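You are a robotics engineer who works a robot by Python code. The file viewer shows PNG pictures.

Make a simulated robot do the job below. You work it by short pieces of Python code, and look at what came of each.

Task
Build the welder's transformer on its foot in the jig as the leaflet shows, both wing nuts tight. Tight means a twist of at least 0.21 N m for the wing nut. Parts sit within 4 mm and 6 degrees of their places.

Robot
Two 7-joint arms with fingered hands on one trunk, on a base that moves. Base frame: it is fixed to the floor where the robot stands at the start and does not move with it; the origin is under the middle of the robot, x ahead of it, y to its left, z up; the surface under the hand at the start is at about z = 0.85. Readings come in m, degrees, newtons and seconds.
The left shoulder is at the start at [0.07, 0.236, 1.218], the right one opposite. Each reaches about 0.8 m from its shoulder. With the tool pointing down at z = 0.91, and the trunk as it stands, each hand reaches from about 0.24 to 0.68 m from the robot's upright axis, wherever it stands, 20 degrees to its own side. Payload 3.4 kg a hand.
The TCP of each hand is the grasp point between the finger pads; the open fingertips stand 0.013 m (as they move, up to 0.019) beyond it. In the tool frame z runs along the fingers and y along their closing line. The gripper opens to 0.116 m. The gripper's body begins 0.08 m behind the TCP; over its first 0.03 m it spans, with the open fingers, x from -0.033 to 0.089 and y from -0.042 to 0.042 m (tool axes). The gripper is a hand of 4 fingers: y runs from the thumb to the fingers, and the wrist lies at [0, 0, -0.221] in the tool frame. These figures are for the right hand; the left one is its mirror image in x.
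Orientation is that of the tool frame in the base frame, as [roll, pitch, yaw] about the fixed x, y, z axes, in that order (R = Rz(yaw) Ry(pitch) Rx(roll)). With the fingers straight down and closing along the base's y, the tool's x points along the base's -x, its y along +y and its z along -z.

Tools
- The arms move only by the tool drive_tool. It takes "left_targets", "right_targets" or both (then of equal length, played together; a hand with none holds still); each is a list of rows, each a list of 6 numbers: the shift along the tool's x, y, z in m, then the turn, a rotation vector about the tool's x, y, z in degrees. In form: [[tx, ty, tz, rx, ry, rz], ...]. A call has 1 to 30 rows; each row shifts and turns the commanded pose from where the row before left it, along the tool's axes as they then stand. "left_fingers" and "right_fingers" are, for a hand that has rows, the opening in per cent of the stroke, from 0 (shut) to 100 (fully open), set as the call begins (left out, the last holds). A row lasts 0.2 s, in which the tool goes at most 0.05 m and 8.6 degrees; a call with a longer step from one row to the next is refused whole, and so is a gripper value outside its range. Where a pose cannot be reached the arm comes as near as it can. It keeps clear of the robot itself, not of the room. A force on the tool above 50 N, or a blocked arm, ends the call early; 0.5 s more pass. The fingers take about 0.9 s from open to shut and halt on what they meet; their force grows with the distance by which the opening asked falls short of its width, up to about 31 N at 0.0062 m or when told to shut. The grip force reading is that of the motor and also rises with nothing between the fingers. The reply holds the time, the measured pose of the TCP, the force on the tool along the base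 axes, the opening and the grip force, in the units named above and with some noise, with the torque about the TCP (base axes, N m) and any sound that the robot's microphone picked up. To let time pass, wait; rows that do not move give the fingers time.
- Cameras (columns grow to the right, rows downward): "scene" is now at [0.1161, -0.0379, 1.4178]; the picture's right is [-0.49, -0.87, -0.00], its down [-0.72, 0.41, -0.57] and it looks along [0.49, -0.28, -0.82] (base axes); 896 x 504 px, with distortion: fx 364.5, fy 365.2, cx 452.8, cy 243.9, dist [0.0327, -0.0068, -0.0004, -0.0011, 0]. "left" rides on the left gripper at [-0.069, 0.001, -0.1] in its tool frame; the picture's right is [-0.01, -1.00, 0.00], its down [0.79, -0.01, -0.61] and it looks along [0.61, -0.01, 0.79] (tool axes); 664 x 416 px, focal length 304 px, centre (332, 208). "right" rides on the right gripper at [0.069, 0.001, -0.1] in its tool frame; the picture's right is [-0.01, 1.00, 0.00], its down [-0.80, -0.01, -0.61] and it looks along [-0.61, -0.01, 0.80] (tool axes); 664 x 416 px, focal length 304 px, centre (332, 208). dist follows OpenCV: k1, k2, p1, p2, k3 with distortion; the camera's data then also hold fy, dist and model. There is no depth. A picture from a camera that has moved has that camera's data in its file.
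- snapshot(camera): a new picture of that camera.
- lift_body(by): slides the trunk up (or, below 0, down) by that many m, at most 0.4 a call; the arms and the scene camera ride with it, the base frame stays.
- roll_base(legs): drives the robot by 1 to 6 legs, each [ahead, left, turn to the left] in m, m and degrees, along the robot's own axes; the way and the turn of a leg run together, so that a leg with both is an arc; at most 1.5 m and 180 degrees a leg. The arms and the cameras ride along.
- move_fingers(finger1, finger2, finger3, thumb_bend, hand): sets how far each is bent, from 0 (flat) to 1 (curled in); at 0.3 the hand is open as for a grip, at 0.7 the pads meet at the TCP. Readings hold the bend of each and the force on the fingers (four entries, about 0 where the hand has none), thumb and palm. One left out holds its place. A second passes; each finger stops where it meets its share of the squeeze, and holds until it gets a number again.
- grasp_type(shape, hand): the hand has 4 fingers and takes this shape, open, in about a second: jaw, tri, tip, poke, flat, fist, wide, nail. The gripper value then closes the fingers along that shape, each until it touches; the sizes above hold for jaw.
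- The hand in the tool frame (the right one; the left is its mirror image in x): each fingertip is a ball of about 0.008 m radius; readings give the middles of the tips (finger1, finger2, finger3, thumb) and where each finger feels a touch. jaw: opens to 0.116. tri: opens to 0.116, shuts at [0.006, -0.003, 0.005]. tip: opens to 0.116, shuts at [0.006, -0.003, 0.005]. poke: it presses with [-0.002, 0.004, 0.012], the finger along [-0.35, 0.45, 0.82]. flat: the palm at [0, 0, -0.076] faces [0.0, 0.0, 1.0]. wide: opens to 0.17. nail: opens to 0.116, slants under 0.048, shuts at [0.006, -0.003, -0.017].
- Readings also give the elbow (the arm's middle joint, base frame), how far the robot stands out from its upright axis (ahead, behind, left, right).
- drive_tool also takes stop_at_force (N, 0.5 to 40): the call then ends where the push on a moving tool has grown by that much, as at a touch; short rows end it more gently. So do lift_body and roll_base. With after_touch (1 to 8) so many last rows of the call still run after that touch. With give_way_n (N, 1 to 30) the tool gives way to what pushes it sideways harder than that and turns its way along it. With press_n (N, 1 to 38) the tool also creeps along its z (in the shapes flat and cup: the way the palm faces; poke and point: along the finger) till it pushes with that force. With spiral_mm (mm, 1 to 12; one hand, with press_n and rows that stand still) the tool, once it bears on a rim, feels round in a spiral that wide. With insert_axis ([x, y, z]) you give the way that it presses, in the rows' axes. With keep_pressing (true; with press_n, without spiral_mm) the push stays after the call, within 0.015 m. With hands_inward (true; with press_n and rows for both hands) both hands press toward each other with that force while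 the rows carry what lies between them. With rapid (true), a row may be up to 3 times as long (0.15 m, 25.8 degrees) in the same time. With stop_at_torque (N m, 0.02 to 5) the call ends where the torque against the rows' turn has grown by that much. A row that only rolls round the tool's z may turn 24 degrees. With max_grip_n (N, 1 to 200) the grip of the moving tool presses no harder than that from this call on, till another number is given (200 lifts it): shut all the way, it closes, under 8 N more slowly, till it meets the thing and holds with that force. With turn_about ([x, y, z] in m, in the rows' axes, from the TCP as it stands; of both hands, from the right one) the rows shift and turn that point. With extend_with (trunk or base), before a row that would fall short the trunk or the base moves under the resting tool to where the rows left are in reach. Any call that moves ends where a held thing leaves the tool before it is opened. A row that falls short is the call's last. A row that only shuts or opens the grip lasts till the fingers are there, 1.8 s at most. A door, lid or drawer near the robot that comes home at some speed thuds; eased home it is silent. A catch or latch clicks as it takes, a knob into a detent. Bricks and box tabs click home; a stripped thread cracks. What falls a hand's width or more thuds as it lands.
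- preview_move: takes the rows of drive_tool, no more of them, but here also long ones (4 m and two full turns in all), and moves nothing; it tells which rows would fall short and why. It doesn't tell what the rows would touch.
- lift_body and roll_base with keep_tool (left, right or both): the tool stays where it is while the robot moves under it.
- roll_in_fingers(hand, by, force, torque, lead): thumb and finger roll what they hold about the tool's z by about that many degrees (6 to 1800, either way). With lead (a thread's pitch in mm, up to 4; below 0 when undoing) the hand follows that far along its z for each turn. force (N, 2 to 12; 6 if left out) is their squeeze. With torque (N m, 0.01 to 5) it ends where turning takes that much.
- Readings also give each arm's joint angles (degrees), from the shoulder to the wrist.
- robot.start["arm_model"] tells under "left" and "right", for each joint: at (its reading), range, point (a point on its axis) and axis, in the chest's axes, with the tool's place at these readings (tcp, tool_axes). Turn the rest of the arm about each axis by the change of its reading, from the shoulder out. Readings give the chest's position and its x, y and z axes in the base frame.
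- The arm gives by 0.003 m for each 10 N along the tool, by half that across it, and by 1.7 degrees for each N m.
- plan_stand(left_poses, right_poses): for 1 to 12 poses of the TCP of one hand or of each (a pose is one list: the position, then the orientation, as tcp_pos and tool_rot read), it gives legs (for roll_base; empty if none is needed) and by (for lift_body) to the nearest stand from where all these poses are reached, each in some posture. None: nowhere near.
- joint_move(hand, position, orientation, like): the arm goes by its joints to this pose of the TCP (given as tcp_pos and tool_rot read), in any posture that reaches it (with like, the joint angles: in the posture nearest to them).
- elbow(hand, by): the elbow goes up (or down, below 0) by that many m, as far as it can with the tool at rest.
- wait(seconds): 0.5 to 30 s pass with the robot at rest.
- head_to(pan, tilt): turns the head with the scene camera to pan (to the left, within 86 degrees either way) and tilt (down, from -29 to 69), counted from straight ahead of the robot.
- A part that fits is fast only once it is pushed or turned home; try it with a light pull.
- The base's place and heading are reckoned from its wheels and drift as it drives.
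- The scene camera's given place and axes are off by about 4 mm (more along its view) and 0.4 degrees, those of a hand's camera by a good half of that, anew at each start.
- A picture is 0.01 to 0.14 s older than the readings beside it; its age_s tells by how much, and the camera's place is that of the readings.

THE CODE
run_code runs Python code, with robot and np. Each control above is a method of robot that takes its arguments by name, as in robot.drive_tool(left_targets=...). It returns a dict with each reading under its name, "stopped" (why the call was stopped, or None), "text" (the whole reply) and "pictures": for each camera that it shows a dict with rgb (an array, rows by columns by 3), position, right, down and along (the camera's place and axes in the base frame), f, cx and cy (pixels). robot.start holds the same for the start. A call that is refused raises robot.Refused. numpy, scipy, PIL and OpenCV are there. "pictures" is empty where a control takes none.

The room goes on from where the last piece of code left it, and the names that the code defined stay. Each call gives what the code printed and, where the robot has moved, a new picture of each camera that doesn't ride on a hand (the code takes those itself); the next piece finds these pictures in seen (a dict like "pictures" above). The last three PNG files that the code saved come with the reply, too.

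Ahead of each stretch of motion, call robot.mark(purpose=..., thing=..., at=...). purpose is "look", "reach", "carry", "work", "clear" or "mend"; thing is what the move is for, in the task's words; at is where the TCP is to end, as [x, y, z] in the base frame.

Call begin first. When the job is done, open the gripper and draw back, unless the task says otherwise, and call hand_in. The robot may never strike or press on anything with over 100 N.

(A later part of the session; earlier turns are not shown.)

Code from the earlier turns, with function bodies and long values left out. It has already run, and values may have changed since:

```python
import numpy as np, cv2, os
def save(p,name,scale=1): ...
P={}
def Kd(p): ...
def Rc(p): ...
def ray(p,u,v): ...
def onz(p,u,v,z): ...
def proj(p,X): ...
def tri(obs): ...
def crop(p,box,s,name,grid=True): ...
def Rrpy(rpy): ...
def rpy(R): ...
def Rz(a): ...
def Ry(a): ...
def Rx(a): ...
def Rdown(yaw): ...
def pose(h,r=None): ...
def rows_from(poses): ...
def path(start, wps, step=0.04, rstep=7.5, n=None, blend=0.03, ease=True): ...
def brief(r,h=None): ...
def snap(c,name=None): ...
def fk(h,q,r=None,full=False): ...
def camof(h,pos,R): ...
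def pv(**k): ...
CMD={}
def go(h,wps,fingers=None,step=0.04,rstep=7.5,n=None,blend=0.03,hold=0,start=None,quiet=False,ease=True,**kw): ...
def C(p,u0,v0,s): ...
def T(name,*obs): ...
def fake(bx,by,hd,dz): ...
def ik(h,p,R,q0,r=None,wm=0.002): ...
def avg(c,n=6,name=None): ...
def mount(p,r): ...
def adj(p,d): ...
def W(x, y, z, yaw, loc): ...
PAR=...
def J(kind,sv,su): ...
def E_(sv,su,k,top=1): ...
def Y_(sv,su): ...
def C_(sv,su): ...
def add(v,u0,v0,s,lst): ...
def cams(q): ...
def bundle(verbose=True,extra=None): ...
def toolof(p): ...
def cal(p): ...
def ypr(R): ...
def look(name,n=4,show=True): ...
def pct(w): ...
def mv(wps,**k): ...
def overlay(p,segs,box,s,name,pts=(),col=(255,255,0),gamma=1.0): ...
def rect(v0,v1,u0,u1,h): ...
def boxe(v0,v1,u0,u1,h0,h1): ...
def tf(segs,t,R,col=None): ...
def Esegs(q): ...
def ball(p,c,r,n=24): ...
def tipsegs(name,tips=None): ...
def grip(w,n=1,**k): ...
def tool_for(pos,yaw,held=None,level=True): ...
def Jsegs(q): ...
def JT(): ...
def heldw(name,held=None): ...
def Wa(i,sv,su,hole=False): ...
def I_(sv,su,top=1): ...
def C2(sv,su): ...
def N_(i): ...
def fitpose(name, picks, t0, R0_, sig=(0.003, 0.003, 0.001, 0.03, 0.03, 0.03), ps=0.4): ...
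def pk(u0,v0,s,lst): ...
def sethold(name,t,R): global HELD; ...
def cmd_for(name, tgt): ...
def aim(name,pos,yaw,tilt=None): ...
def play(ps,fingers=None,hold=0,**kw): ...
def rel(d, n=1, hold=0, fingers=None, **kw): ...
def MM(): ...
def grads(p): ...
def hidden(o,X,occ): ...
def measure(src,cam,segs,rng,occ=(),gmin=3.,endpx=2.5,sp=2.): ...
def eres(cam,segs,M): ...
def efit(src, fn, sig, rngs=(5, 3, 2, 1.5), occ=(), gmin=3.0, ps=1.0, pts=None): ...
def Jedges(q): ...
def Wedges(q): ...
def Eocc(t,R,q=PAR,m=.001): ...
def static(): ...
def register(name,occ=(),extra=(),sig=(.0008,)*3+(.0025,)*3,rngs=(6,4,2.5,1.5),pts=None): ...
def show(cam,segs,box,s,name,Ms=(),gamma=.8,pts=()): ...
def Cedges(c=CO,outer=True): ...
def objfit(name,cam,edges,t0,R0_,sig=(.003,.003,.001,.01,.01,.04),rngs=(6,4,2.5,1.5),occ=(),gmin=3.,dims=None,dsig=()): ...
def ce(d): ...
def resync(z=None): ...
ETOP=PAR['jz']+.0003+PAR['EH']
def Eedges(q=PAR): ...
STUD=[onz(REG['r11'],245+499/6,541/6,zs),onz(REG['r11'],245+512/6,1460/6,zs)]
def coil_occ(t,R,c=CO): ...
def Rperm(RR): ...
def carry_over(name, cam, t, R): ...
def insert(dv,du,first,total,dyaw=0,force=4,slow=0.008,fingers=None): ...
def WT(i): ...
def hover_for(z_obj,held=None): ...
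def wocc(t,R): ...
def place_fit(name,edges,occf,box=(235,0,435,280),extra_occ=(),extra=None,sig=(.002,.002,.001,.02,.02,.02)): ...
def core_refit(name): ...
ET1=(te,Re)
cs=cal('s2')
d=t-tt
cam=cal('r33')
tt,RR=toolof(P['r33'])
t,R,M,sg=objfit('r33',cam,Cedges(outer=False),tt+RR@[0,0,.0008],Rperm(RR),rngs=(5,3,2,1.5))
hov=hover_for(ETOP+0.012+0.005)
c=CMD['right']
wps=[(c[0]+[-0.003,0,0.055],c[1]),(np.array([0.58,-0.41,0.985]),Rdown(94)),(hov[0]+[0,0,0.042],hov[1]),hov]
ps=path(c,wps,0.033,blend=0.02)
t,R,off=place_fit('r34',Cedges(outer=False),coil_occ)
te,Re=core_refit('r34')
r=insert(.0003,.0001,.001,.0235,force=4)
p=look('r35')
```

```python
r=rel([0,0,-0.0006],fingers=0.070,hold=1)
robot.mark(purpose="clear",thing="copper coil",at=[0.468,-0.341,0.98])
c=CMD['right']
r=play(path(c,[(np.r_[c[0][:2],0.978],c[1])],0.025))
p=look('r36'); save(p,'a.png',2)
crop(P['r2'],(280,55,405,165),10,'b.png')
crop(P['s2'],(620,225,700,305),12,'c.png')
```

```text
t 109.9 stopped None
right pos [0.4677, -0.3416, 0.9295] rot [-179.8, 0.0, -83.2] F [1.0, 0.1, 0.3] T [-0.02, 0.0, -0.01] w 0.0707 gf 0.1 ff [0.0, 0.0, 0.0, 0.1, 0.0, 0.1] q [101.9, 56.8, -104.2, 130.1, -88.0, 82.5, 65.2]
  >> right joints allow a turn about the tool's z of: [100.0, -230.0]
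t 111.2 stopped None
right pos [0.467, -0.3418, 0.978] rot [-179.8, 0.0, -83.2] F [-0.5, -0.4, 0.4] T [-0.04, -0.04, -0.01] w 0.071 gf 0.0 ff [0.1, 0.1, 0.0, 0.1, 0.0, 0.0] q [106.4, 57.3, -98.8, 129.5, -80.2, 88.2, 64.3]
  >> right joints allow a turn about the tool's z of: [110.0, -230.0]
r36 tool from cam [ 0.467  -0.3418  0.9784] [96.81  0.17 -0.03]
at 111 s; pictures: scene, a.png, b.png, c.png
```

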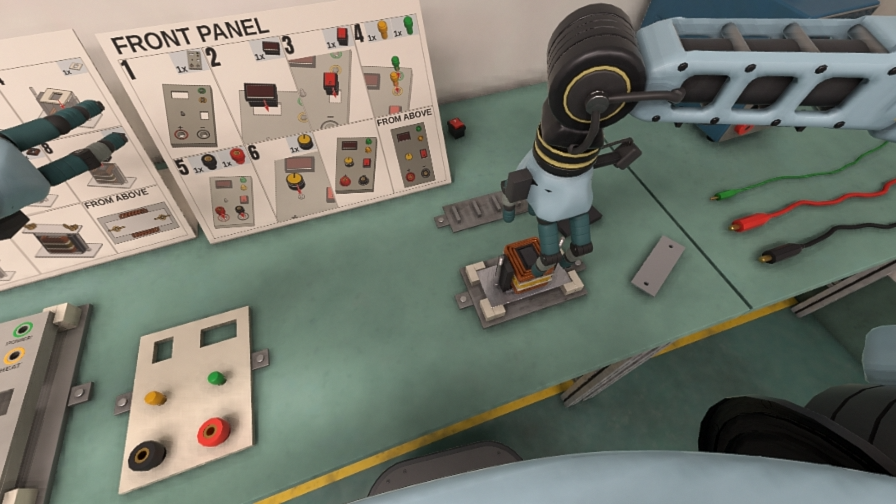

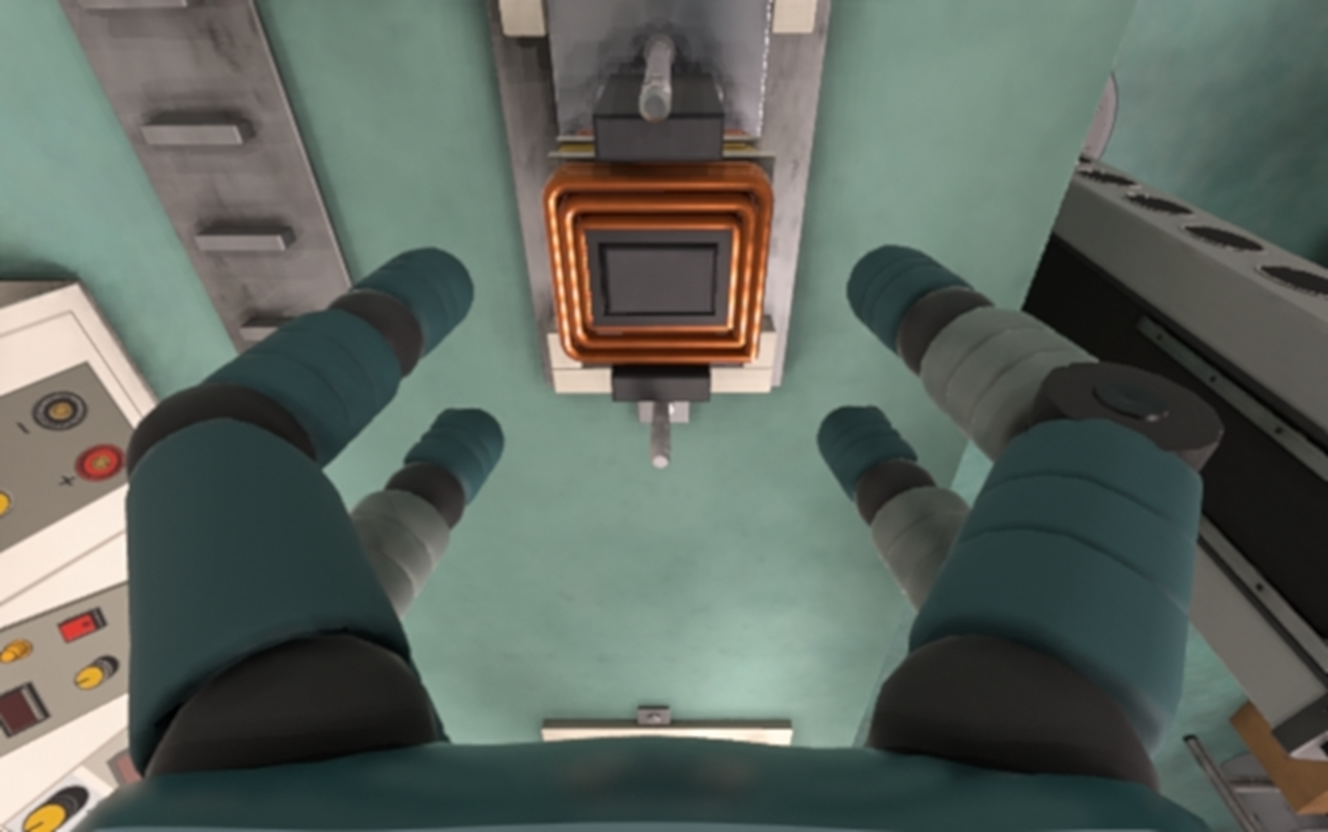

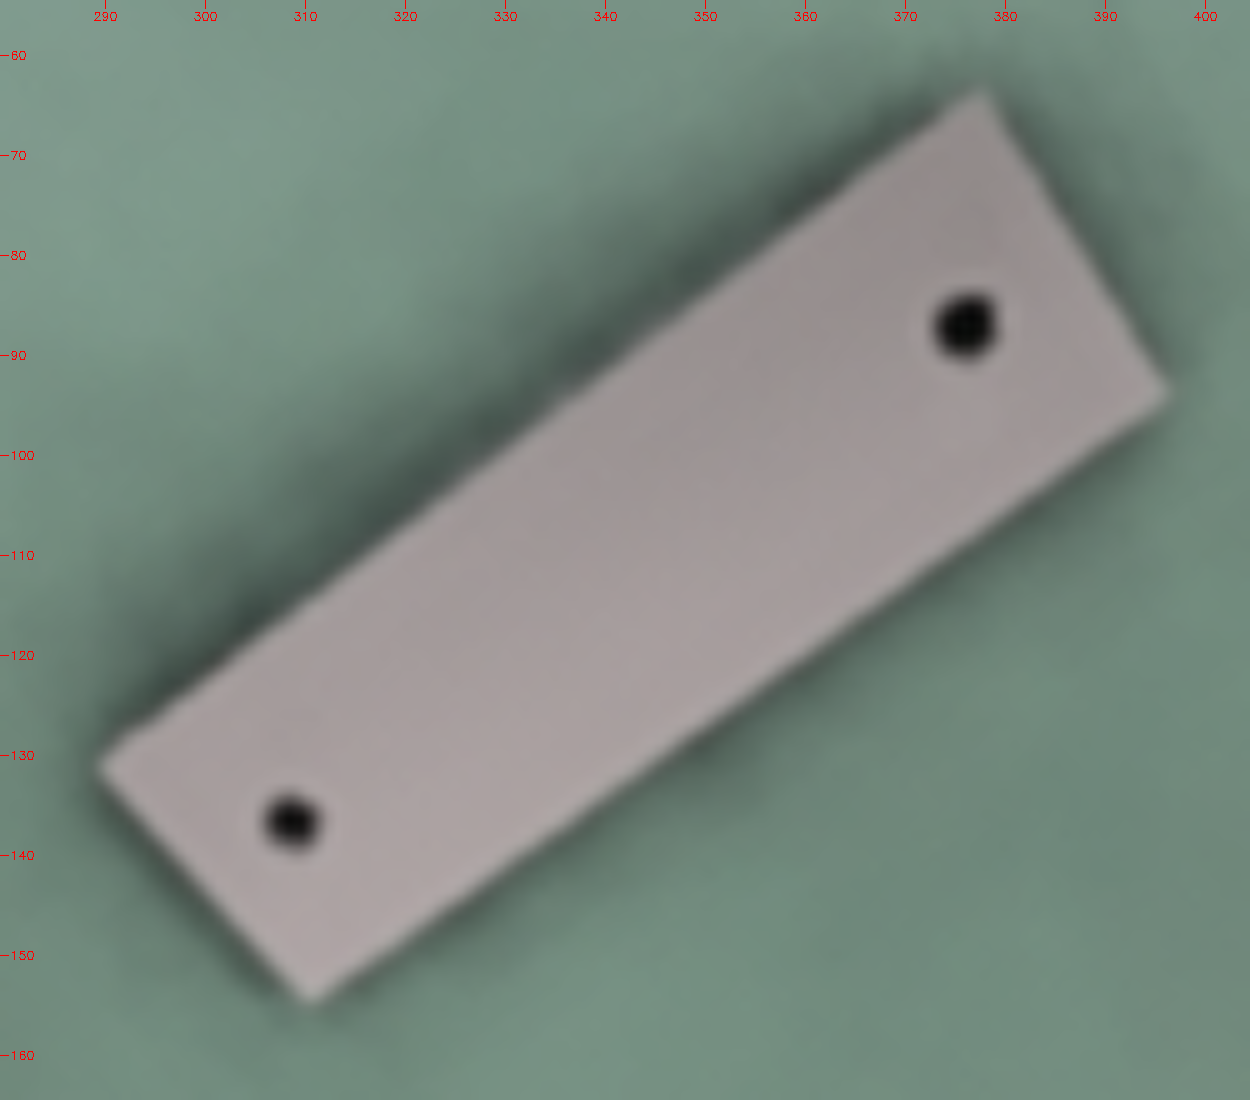

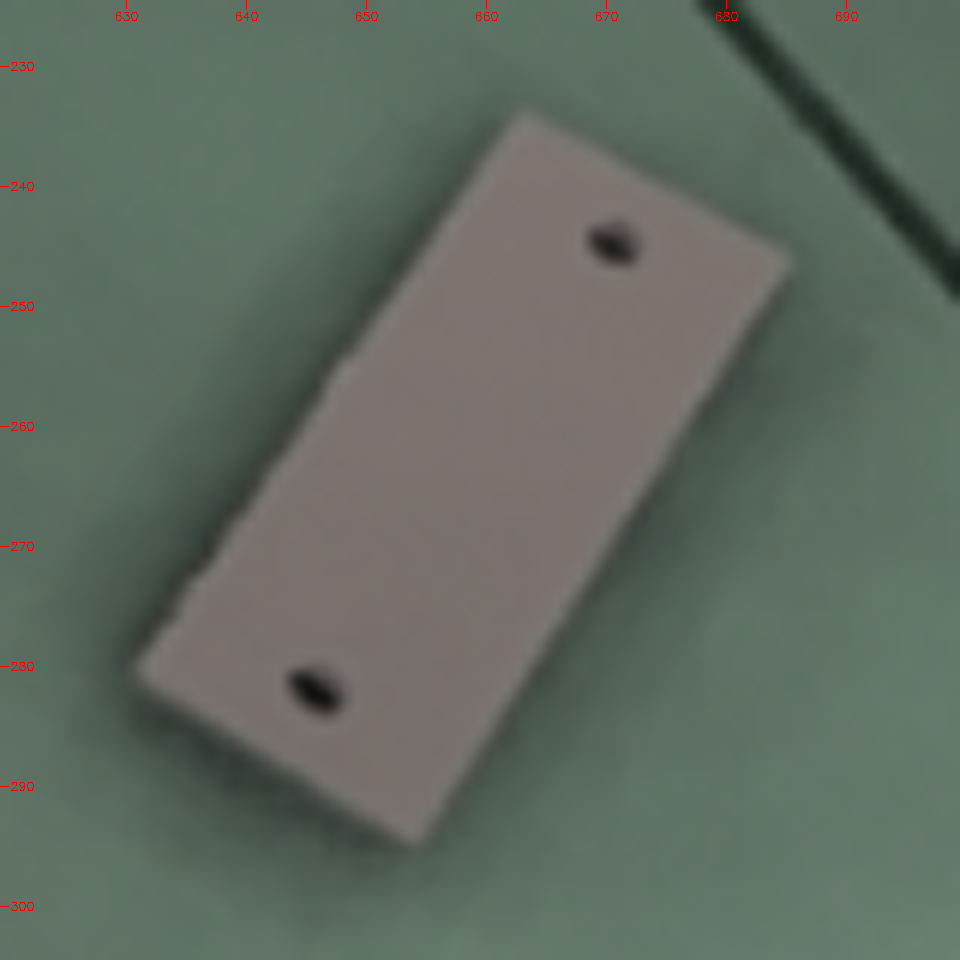

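```python
c2_=cal('r2');A_=C(c2_,280,55,10);B_=C(cs,620,225,12)
pp=[tri([A_(*a),B_(*b)]) for a,b in [((984,83),(418,851)),((1177,395),(131,674)),((311,1010),(524,105)),((93,768),(798,260)),((967,325),(318,689)),((292,822),(615,243))]]
for x,e in pp: print(x,np.array(e).tolist())
Pc=np.array([x for x,e in pp]); print('L',np.linalg.norm(Pc[0]-Pc[3]),np.linalg.norm(Pc[1]-Pc[2]),'W',np.linalg.norm(Pc[0]-Pc[1]),np.linalg.norm(Pc[2]-Pc[3]),'holes',np.linalg.norm(Pc[4]-Pc[5]),Pc[:4].mean(0))
ctop=(np.r_[ET1[0][:2],0.928],ET1[1])
cam=register('r36',Eocc(*ET1,m=0)+coil_occ(*ctop),extra=tf(Eedges(),*ET1))
t,R,M,sg=objfit('r36',cam,Cedges(outer=False)[:4],*ctop,sig=(.001,.0006,.002,.02,.02,.03),rngs=(3,2,1.5))
show(cam,[s+((0,255,255),) for s in static()+tf(Eedges(),*ET1)]+sg,(235,0,425,245),6,'b.png',[cam['M'],M],pts=STUD,gamma=.7)
```

```text
[ 0.3997 -0.5236  0.8592] [[0.0, 0.0], [0.0, 0.0]]
[ 0.4298 -0.5012  0.8592] [[-0.0, -0.1], [-0.0, -0.0]]
[ 0.4993 -0.595   0.8598] [[-0.0, -0.1], [-0.0, -0.0]]
[ 0.4692 -0.6179  0.8586] [[-0.0, -0.3], [-0.1, -0.2]]
[ 0.4229 -0.5234  0.8586] [[0.0, 0.2], [0.1, 0.1]]
[ 0.4766 -0.596   0.8584] [[0.0, 0.1], [0.0, 0.1]]
L 0.11718237569523907 0.11679314444823818 W 0.03752909957611897 0.03788514051730358 holes 0.09025049037497351 [ 0.4495 -0.5594  0.8592]
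r36 reg mm [ 0.94 -0.39 -0.62] deg [-0.18 -0.01 -0.03] n 187 mad 0.25
obj [ 0.4687 -0.3409  0.9284] yaw 6.57 lean [-0.2   0.54] | shift [0.09 0.44 0.36] [-0.55 -0.14  0.04] dims [] sd [0.1  0.26 0.56] [0.65 0.93 0.46] n 109 mad 0.08
at 111 s; pictures: b.png
```

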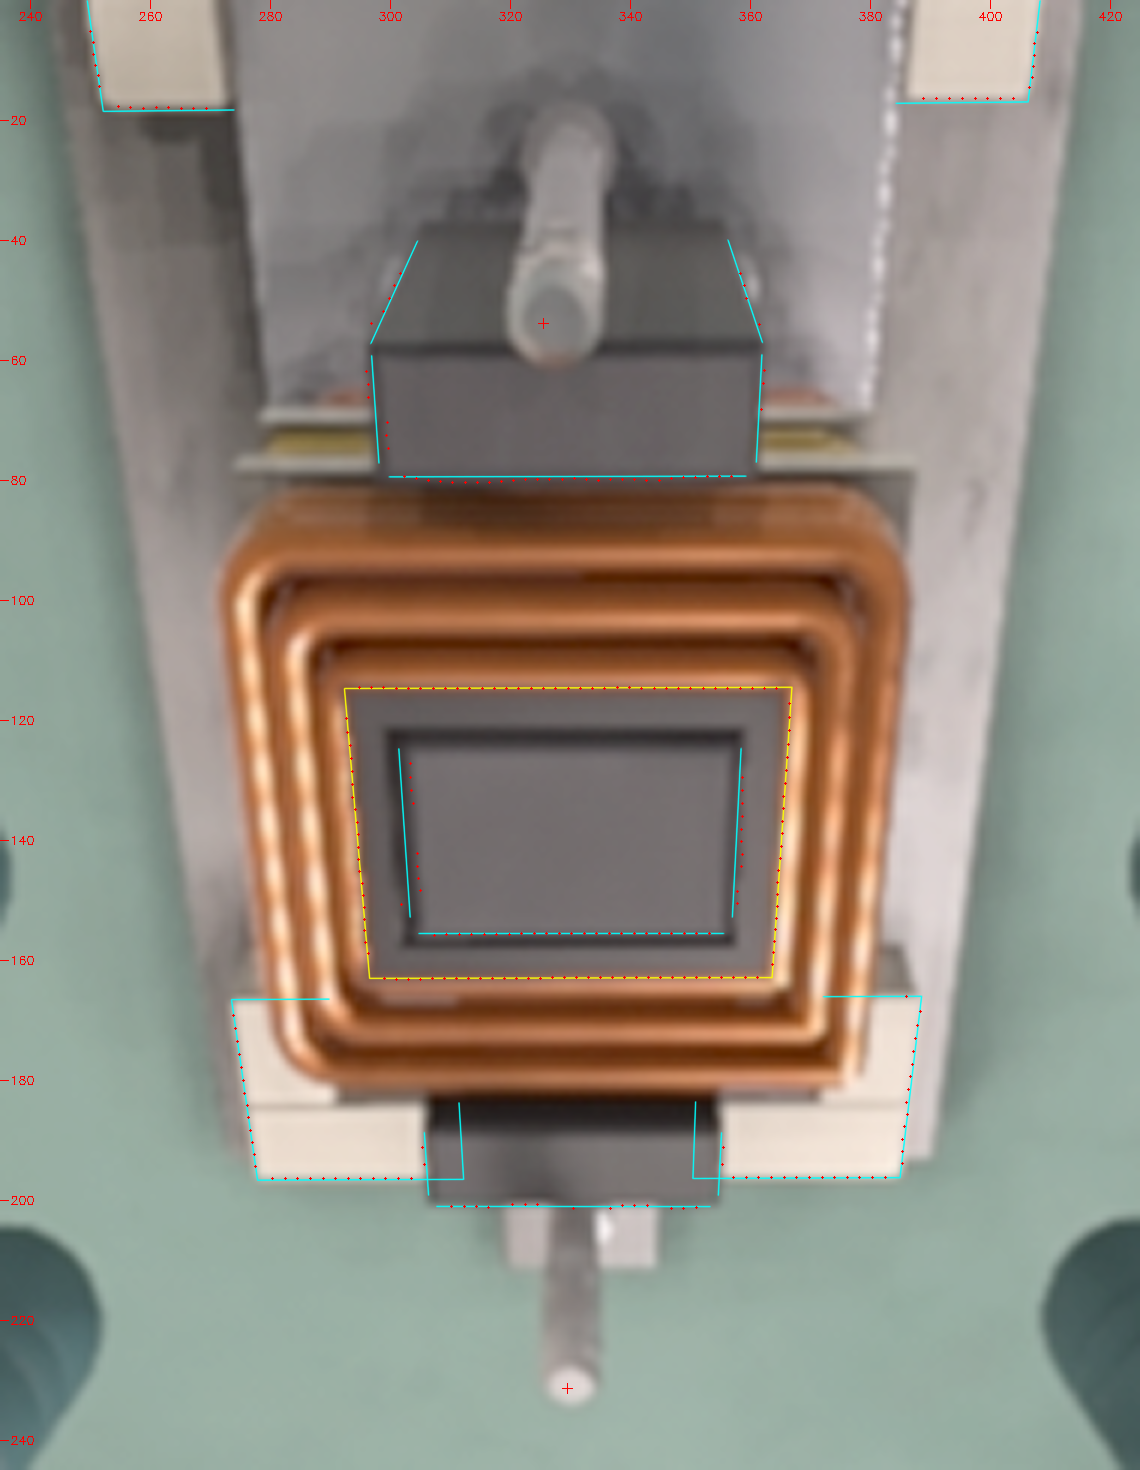

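```python
c=CMD['right']
g=np.array([PAR['ix'],PAR['iy'],0.863]);Rg=Rdown(90+PAR['iyaw'])
wps=[(np.array([0.535,-0.44,0.975]),Rdown(105)),(g+[0,0,0.065],Rg),(g+[0,0,0.024],Rg)]
ps=path(c,wps,0.03,blend=0.02)
res=pv(right_targets=rows_from(ps+[(g,Rg)])); print(res)
robot.mark(purpose="reach",thing="I bar",at=list(map(float,g)))
r=play(ps,hold=1,fingers=0.046)
p=look('r37'); cam=cal('r37');tt,RR=toolof(P['r37'])
IB=dict(L=.0397,T=.0146,H=.009)
def Iedges(d=(0,0,0)):
    L,T_,H=IB['L']+d[0],IB['T']+d[1],IB['H']+d[2]
    return rect(-T_,T_,-L,L,0)+[((-T_,-L,-H),(T_,-L,-H))]
t,R,M,sg=objfit('r37',cam,Iedges,np.array([PAR['ix'],PAR['iy'],.8593]),Rz(PAR['iyaw']),rngs=(5,3,2,1.5),sig=(.003,.003,.002,.003,.003,.04),dsig=(.0002,.0001,.002))
show(cam,sg,(200,40,460,260),5,'a.png',[M],gamma=.6);print('in tool',RR.T@(t-tt))
```

```text
every row is in reach
t 113.7 stopped None
right pos [0.5616, -0.4742, 0.8862] rot [180.0, 0.2, -71.2] F [0.2, -0.2, 0.1] T [0.03, 0.01, 0.02] w 0.0467 gf 0.0 ff [0.1, 0.0, 0.1, 0.1, 0.0, 0.1] q [95.5, 65.7, -105.4, 105.8, -90.6, 79.3, 20.8]
  >> right joints allow a turn about the tool's z of: [150.0, -190.0]
r37 tool from cam [ 0.5623 -0.4761  0.887 ] [108.71  -0.04   0.09]
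obj [ 0.5609 -0.4737  0.8592] yaw 18.4 lean [0.   0.02] | shift [-0.2   0.39 -0.11] [-0.02  0.01 -0.27] dims [ 0.   -0.01  0.  ] sd [0.05 0.3  0.55] [0.17 0.17 0.12] n 204 mad 0.09
in tool [-0.0026  0.0005  0.0278]
at 114 s; pictures: scene, a.png
```

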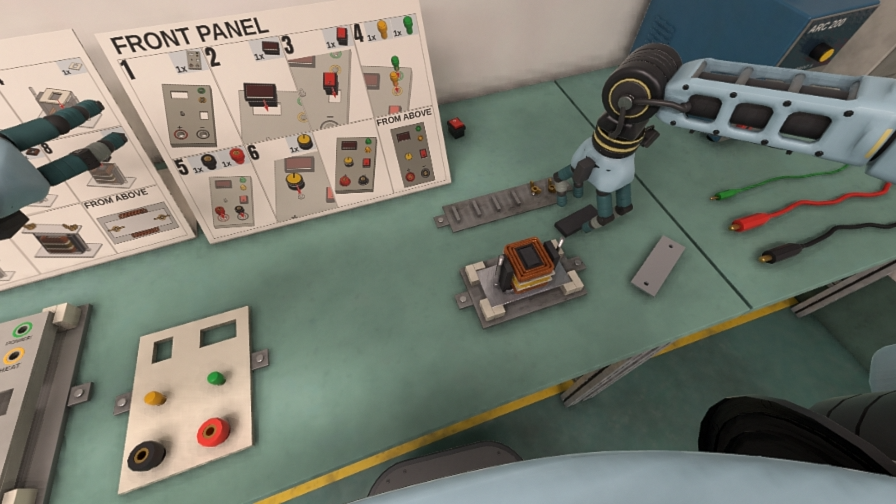

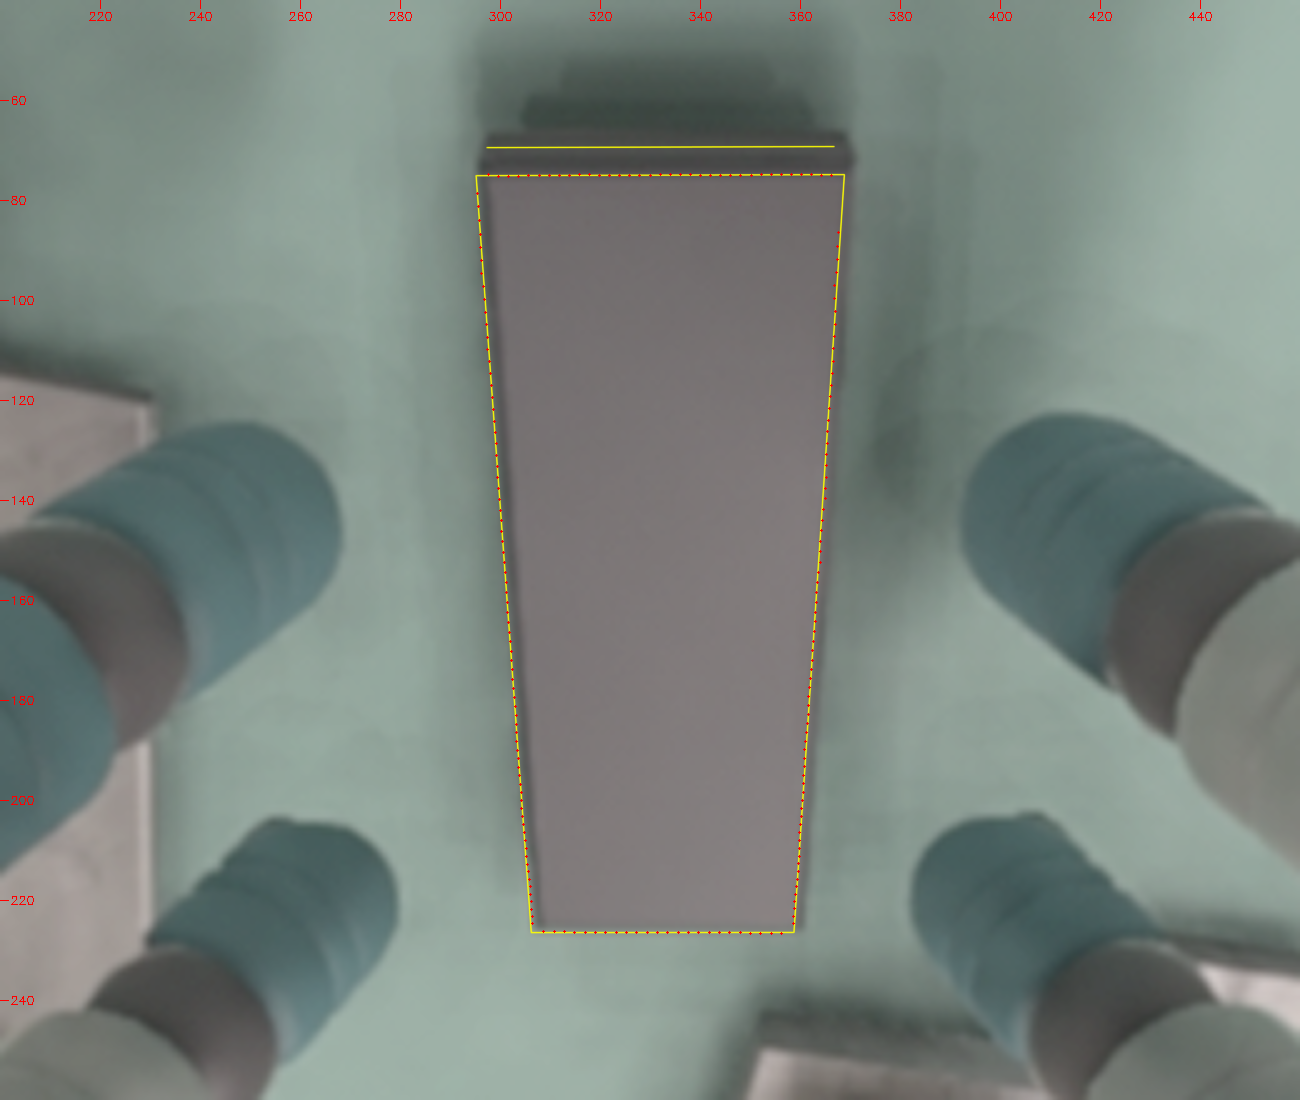

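```python
IB=dict(L=.0397,T=.0146,H=.0093,ch=.001)
def Iedges(d=(0,0)):
    L,T_,H,ch=IB['L'],IB['T'],IB['H']+d[0],IB['ch']+d[1]
    return [((s*T_,-L+ch,-ch),(s*T_,L-ch,-ch)) for s in(-1,1)]+[((-T_+ch,-L+ch,0),(T_-ch,-L+ch,0)),((-T_+ch,L-ch,0),(T_-ch,L-ch,0)),((-T_+ch,-L,-H),(T_-ch,-L,-H))]
t,R,M,sg=objfit('r37',cam,Iedges,t+R@[-.0003,-.0004,.001],R,rngs=(1.5,1.2,1),sig=(.001,.002,.002,.003,.003,.01),dsig=(.001,.0003),gmin=1.5)
print('in tool',RR.T@(t-tt))
show(cam,sg,(280,55,390,235),6,'b.png',[M],gamma=.6)
c=CMD['right']; d=t-tt; d[2]=0
Rn=Rz(-.3)@c[1]
a=(c[0]+d+[0,0,-0.018],Rn); b=(c[0]+d+[0,0,-0.027],Rn)
ps=path(c,[a],n=4,ease=False)+path(a,[b],n=5,ease=False)[1:]
r=play(ps,fingers=0.039,stop_at_force=3); resync()
print(r['right_fingertips'],r.get('right_touch'))
```

```text
obj [ 0.561  -0.4741  0.8604] yaw 18.41 lean [ 0.02 -0.03] | shift [0.29 0.03 0.25] [0.05 0.   0.  ] dims [ 0.89 -0.13] sd [0.05 0.25 0.46] [0.16 0.17 0.13] n 194 mad 0.14
in tool [-0.0023  0.0006  0.0266]
t 116.0 stopped stopped in row 9 (right hand): the force on the tool changed by as much as was asked; the commanded pose now lies on the row's line, as far along as the tool got
right pos [0.5611, -0.473, 0.8641] rot [-179.9, 0.1, -71.3] F [-0.3, 0.3, 1.5] T [-0.04, 0.01, 0.01] w 0.0382 gf 0.1 ff [0.4, 0.2, 0.1, 0.1, 0.9, 0.0] q [92.8, 65.0, -106.2, 105.4, -92.6, 76.3, 21.6]
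  >> right joints allow a turn about the tool's z of: [150.0, -190.0]
  >> stopped in row 9 (right hand): the force on the tool changed by as much as was asked; the commanded pose now lies on the row's line, as far along as the tool got
[[0.0195, 0.0269, 0.0051], [-0.0194, 0.0272, 0.0047], [-0.0191, -0.0271, 0.0033], [0.0191, -0.0278, 0.0053]] [[0.019, 0.0304, 0.0136], None, None, [0.0198, -0.0307, 0.0138]]
at 116 s; pictures: scene, b.png
```

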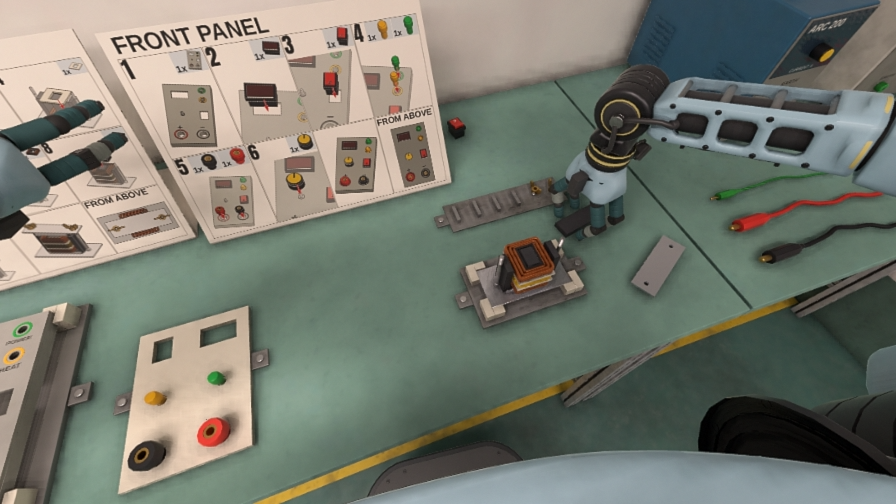

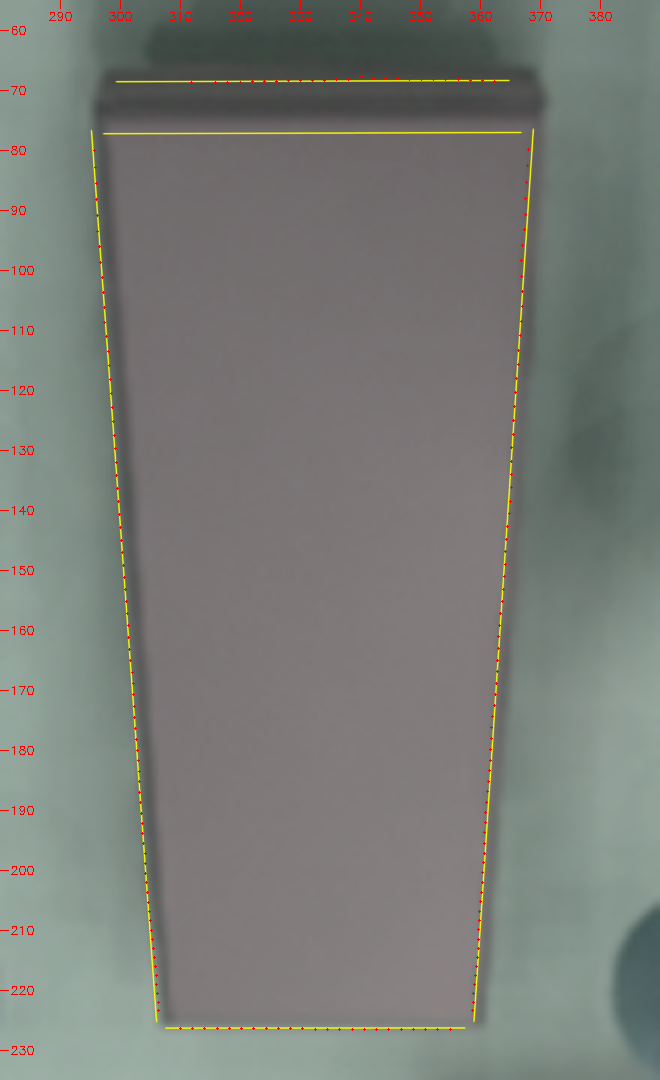

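```python
r=grip(0.0,n=6,max_grip_n=10,press_n=3); resync(); print(r['right_fingertips'],r.get('right_touch'))
p=look('r38'); cam=cal('r38');tt,RR=toolof(P['r38'])
show(cam,tf(Iedges(),tt+RR@[0,0,.0043],Rperm(RR)),(220,60,440,280),5,'a.png',gamma=.6)
```

```text
t 117.9 stopped None
right pos [0.5609, -0.4731, 0.8639] rot [180.0, 0.1, -71.3] F [-1.5, -1.7, 3.1] T [-0.08, 0.07, -0.04] w 0.0255 gf 9.9 ff [11.2, 10.7, 8.1, 0.1, 10.4, 0.1] q [92.7, 64.8, -106.2, 105.2, -92.6, 76.4, 21.6]
  >> right joints allow a turn about the tool's z of: [150.0, -190.0]
[[0.0187, 0.021, 0.005], [-0.0185, 0.0211, 0.004], [-0.0182, -0.0204, 0.0041], [0.0175, -0.0184, 0.0036]] [[0.019, 0.0172, 0.0059], [-0.0179, 0.0161, 0.0063], [-0.0191, -0.015, 0.0049], [0.0177, -0.0137, 0.0049]]
r38 tool from cam [ 0.5599 -0.4721  0.8631] [108.77   0.     0.06]
at 118 s; pictures: scene, a.png
```

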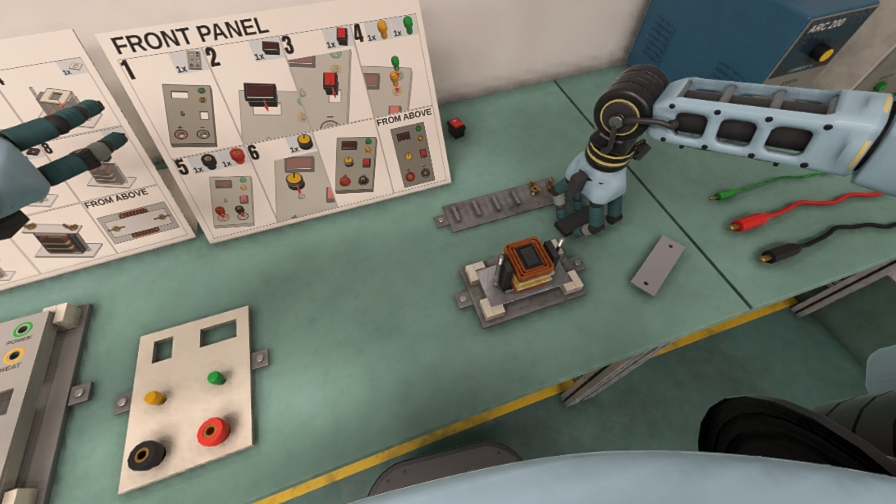

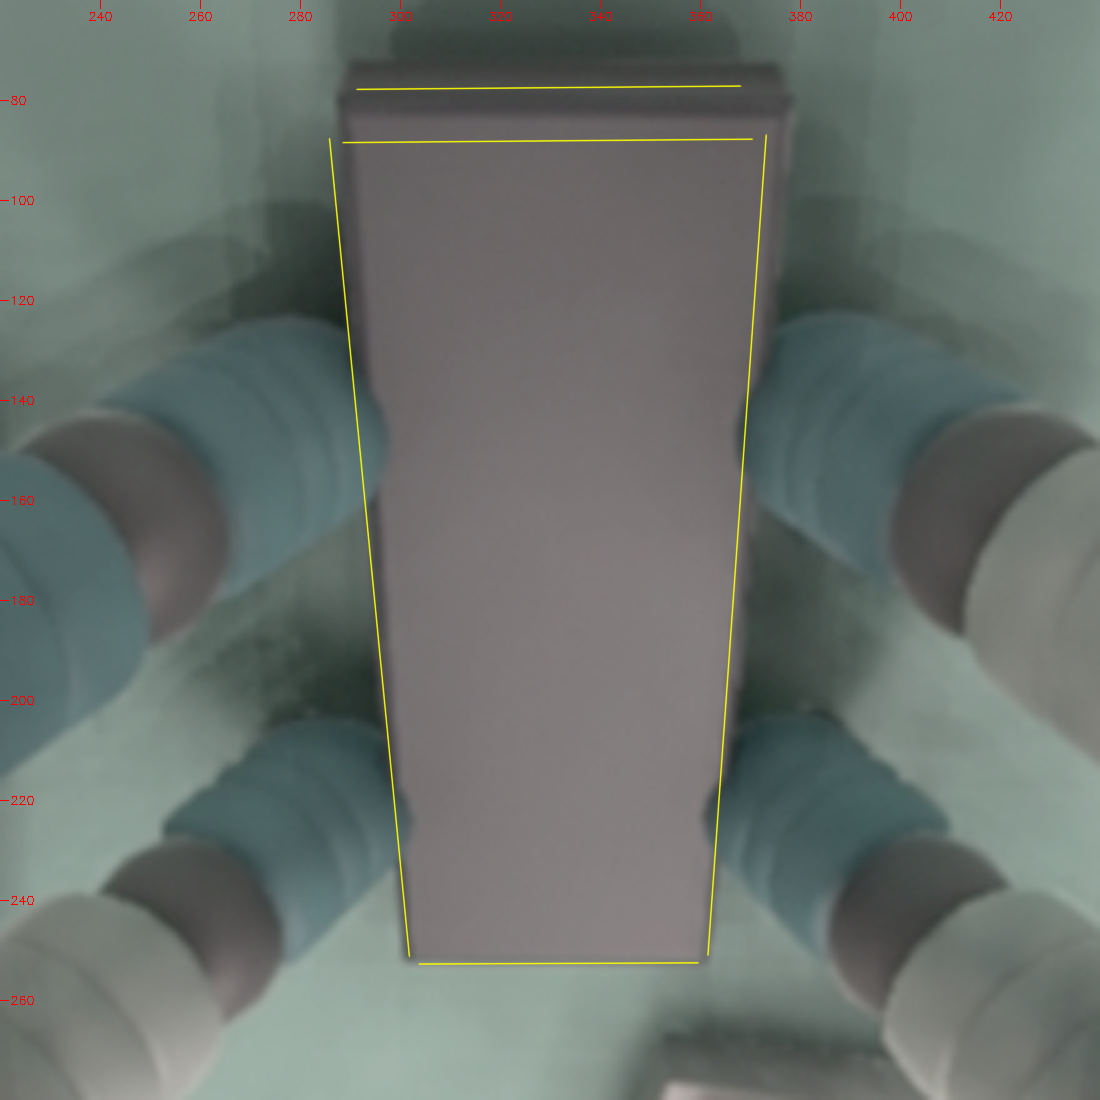

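```python
IB=dict(L=.0397,T=.0146,H=.0093,ch=.0006)
def Ipicks(a,b,c_,d,e,f):
    L,T_,H,ch=IB['L'],IB['T'],IB['H'],IB['ch']
    return [((T_,-L,-ch),*a),((-T_,-L,-ch),*b),((T_,L-ch,-ch/2),*c_),((-T_,L-ch,-ch/2),*d),((T_,-L,-H),*e),((-T_,-L,-H),*f)]
t,R=fitpose('r38',Ipicks((287.5,80),(378.6,79.5),(302,252.3),(362,251.8),(289.5,72.7),(375.7,72.3)),tt+RR@[0,0,.0043],Rperm(RR),sig=(.003,.003,.001,.005,.005,.03))
print('in tool',RR.T@(t-tt)); sethold('r38',t,R)
BIAS=np.array([0.0006,-0.0007,0.0])
hov=hover_for(0.9502+0.004+IB['H']); c=CMD['right']
wps=[(c[0]+[0,0,0.05],c[1]),(np.array([0.545,-0.445,0.985]),Rdown(106)),(hov[0]+[0.003,-0.004,0.018],hov[1]),hov]
ps=path(c,[(c[0]+[0,0,0.012],c[1])],n=2,ease=False); ps+=path(ps[-1],wps,0.025,blend=0.016)[1:]
print(hov[0],pv(right_targets=rows_from(ps)))
robot.mark(purpose="carry",thing="I bar",at=list(map(float,[hov[0][0],hov[0][1],0.943])))
r=play(ps,hold=2); print(r.get('right_touch'))
p=look('r39')
def iocc(t,R): return [(t,R,(-IB['T']-.002,-IB['L']-.002,-.011),(IB['T']+.002,IB['L']+.002,.001))]
cam=register('r39',Eocc(*ET1,m=0)+iocc(*heldw('r39'))+coil_occ(*ctop),extra=tf(Eedges(),*ET1))
t,R=carry_over('r39',cam,*heldw('r39')); print(ET1[1].T@(t-ET1[0]))
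show(cam,[s+((0,255,255),) for s in static()+tf(Eedges(),*ET1)]+tf(Iedges(),t,R),(235,0,435,280),5,'b.png',[cam['M']],pts=STUD,gamma=.7)
```

```text
shift mm [-0.75 -2.1   1.86] turn [-0.42 -0.23 -0.59] rms 0.43
in tool [0.0021 0.0007 0.0024]
[ 0.4685 -0.3384  0.9659] every row is in reach
t 121.2 stopped None
right pos [0.4691, -0.3378, 0.9643] rot [-179.9, 0.2, -82.6] F [0.5, 0.2, -1.9] T [0.0, -0.01, -0.06] w 0.0254 gf 10.1 ff [8.8, 8.8, 8.0, 0.1, 9.6, 0.1] q [103.2, 56.8, -98.2, 129.4, -82.7, 87.4, 64.2]
  >> right joints allow a turn about the tool's z of: [110.0, -230.0]
[[0.019, 0.0162, 0.0042], [-0.0177, 0.0148, 0.0049], [-0.0191, -0.0149, 0.0041], [0.018, -0.014, 0.004]]
r39 tool from cam [ 0.4686 -0.3384  0.9642] [97.39 -0.02  0.1 ]
r39 reg mm [ 0.2   0.14 -0.36] deg [-0.01  0.02 -0.07] n 77 mad 0.18
[-0.0003  0.0009  0.0898]
at 121 s; pictures: scene, b.png
```

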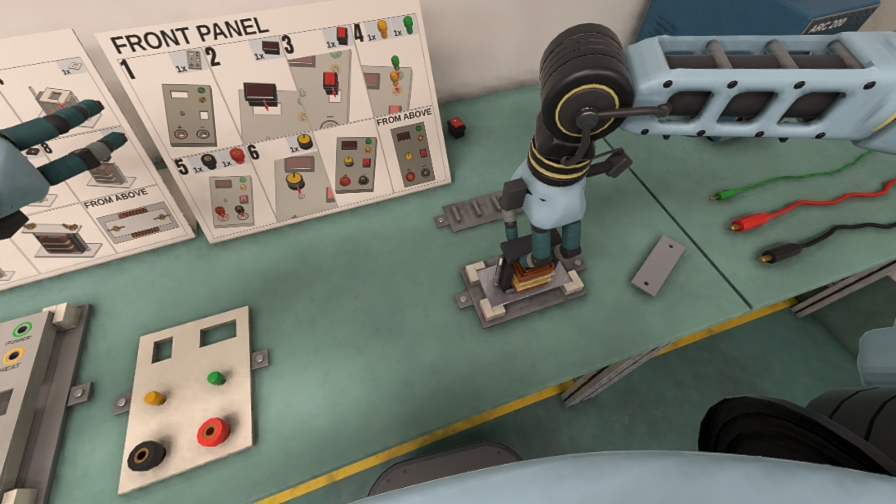

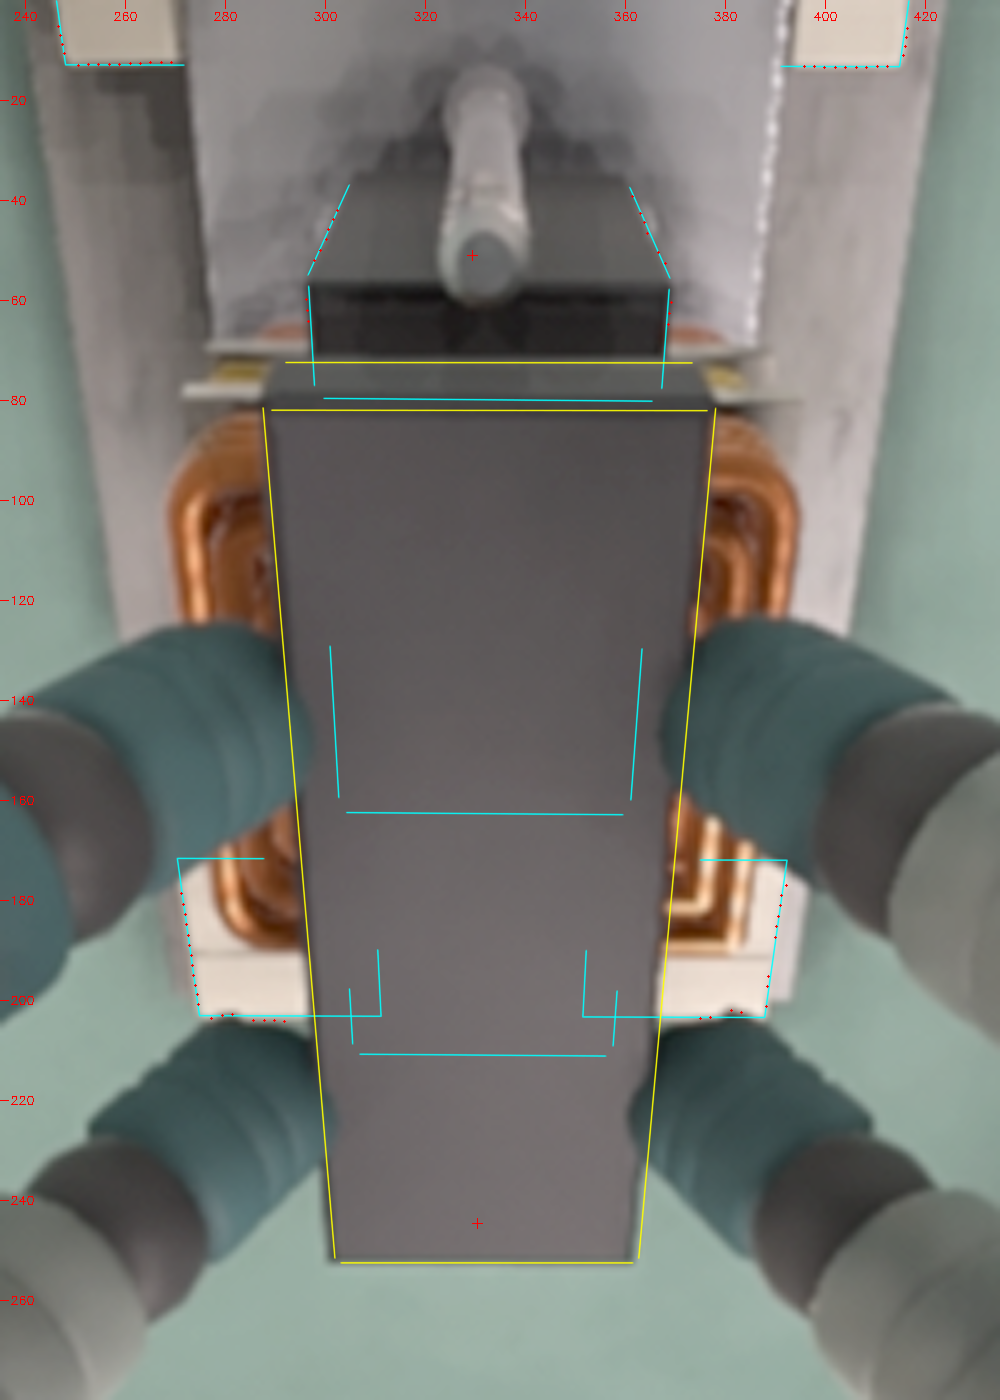

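```python
r=insert(0.0001,-.0008,.002,.0245,dyaw=.15,force=4)
p=look('r40'); print(r.get('right_touch'))
cam=register('r40',Eocc(*ET1,m=0)+iocc(*heldw('r40'))+coil_occ(*ctop),extra=tf(Eedges(),*ET1))
t,R=carry_over('r40',cam,*heldw('r40')); print(ET1[1].T@(t-ET1[0]))
show(cam,[s+((0,255,255),) for s in static()+tf(Eedges(),*ET1)]+tf(Iedges(),t,R),(235,0,435,300),5,'b.png',[cam['M']],pts=STUD,gamma=.7)
```

```text
t 124.0 stopped stopped in row 11 (right hand): the force on the tool changed by as much as was asked; the commanded pose now lies on the row's line, as far along as the tool got
right pos [0.4683, -0.3392, 0.9446] rot [-179.9, 0.2, -82.6] F [0.5, 0.1, -0.6] T [-0.01, -0.02, -0.02] w 0.0257 gf 10.0 ff [9.5, 9.2, 9.3, 0.0, 9.5, 0.1] q [100.8, 56.9, -99.7, 129.6, -85.9, 85.6, 64.4]
  >> right joints allow a turn about the tool's z of: [100.0, -230.0]
  >> stopped in row 11 (right hand): the force on the tool changed by as much as was asked; the commanded pose now lies on the row's line, as far along as the tool got
r40 tool from cam [ 0.47   -0.3396  0.9432] [97.37 -0.06  0.11]
[[0.0194, 0.0146, 0.0042], [-0.0187, 0.0151, 0.0042], [-0.019, -0.0152, 0.0037], [0.0182, -0.0155, 0.0035]]
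r40 reg mm [-0.87  0.68  0.15] deg [-0.08  0.01  0.  ] n 50 mad 0.12
[-0.      0.0003  0.0695]
at 124 s; pictures: scene, b.png
```

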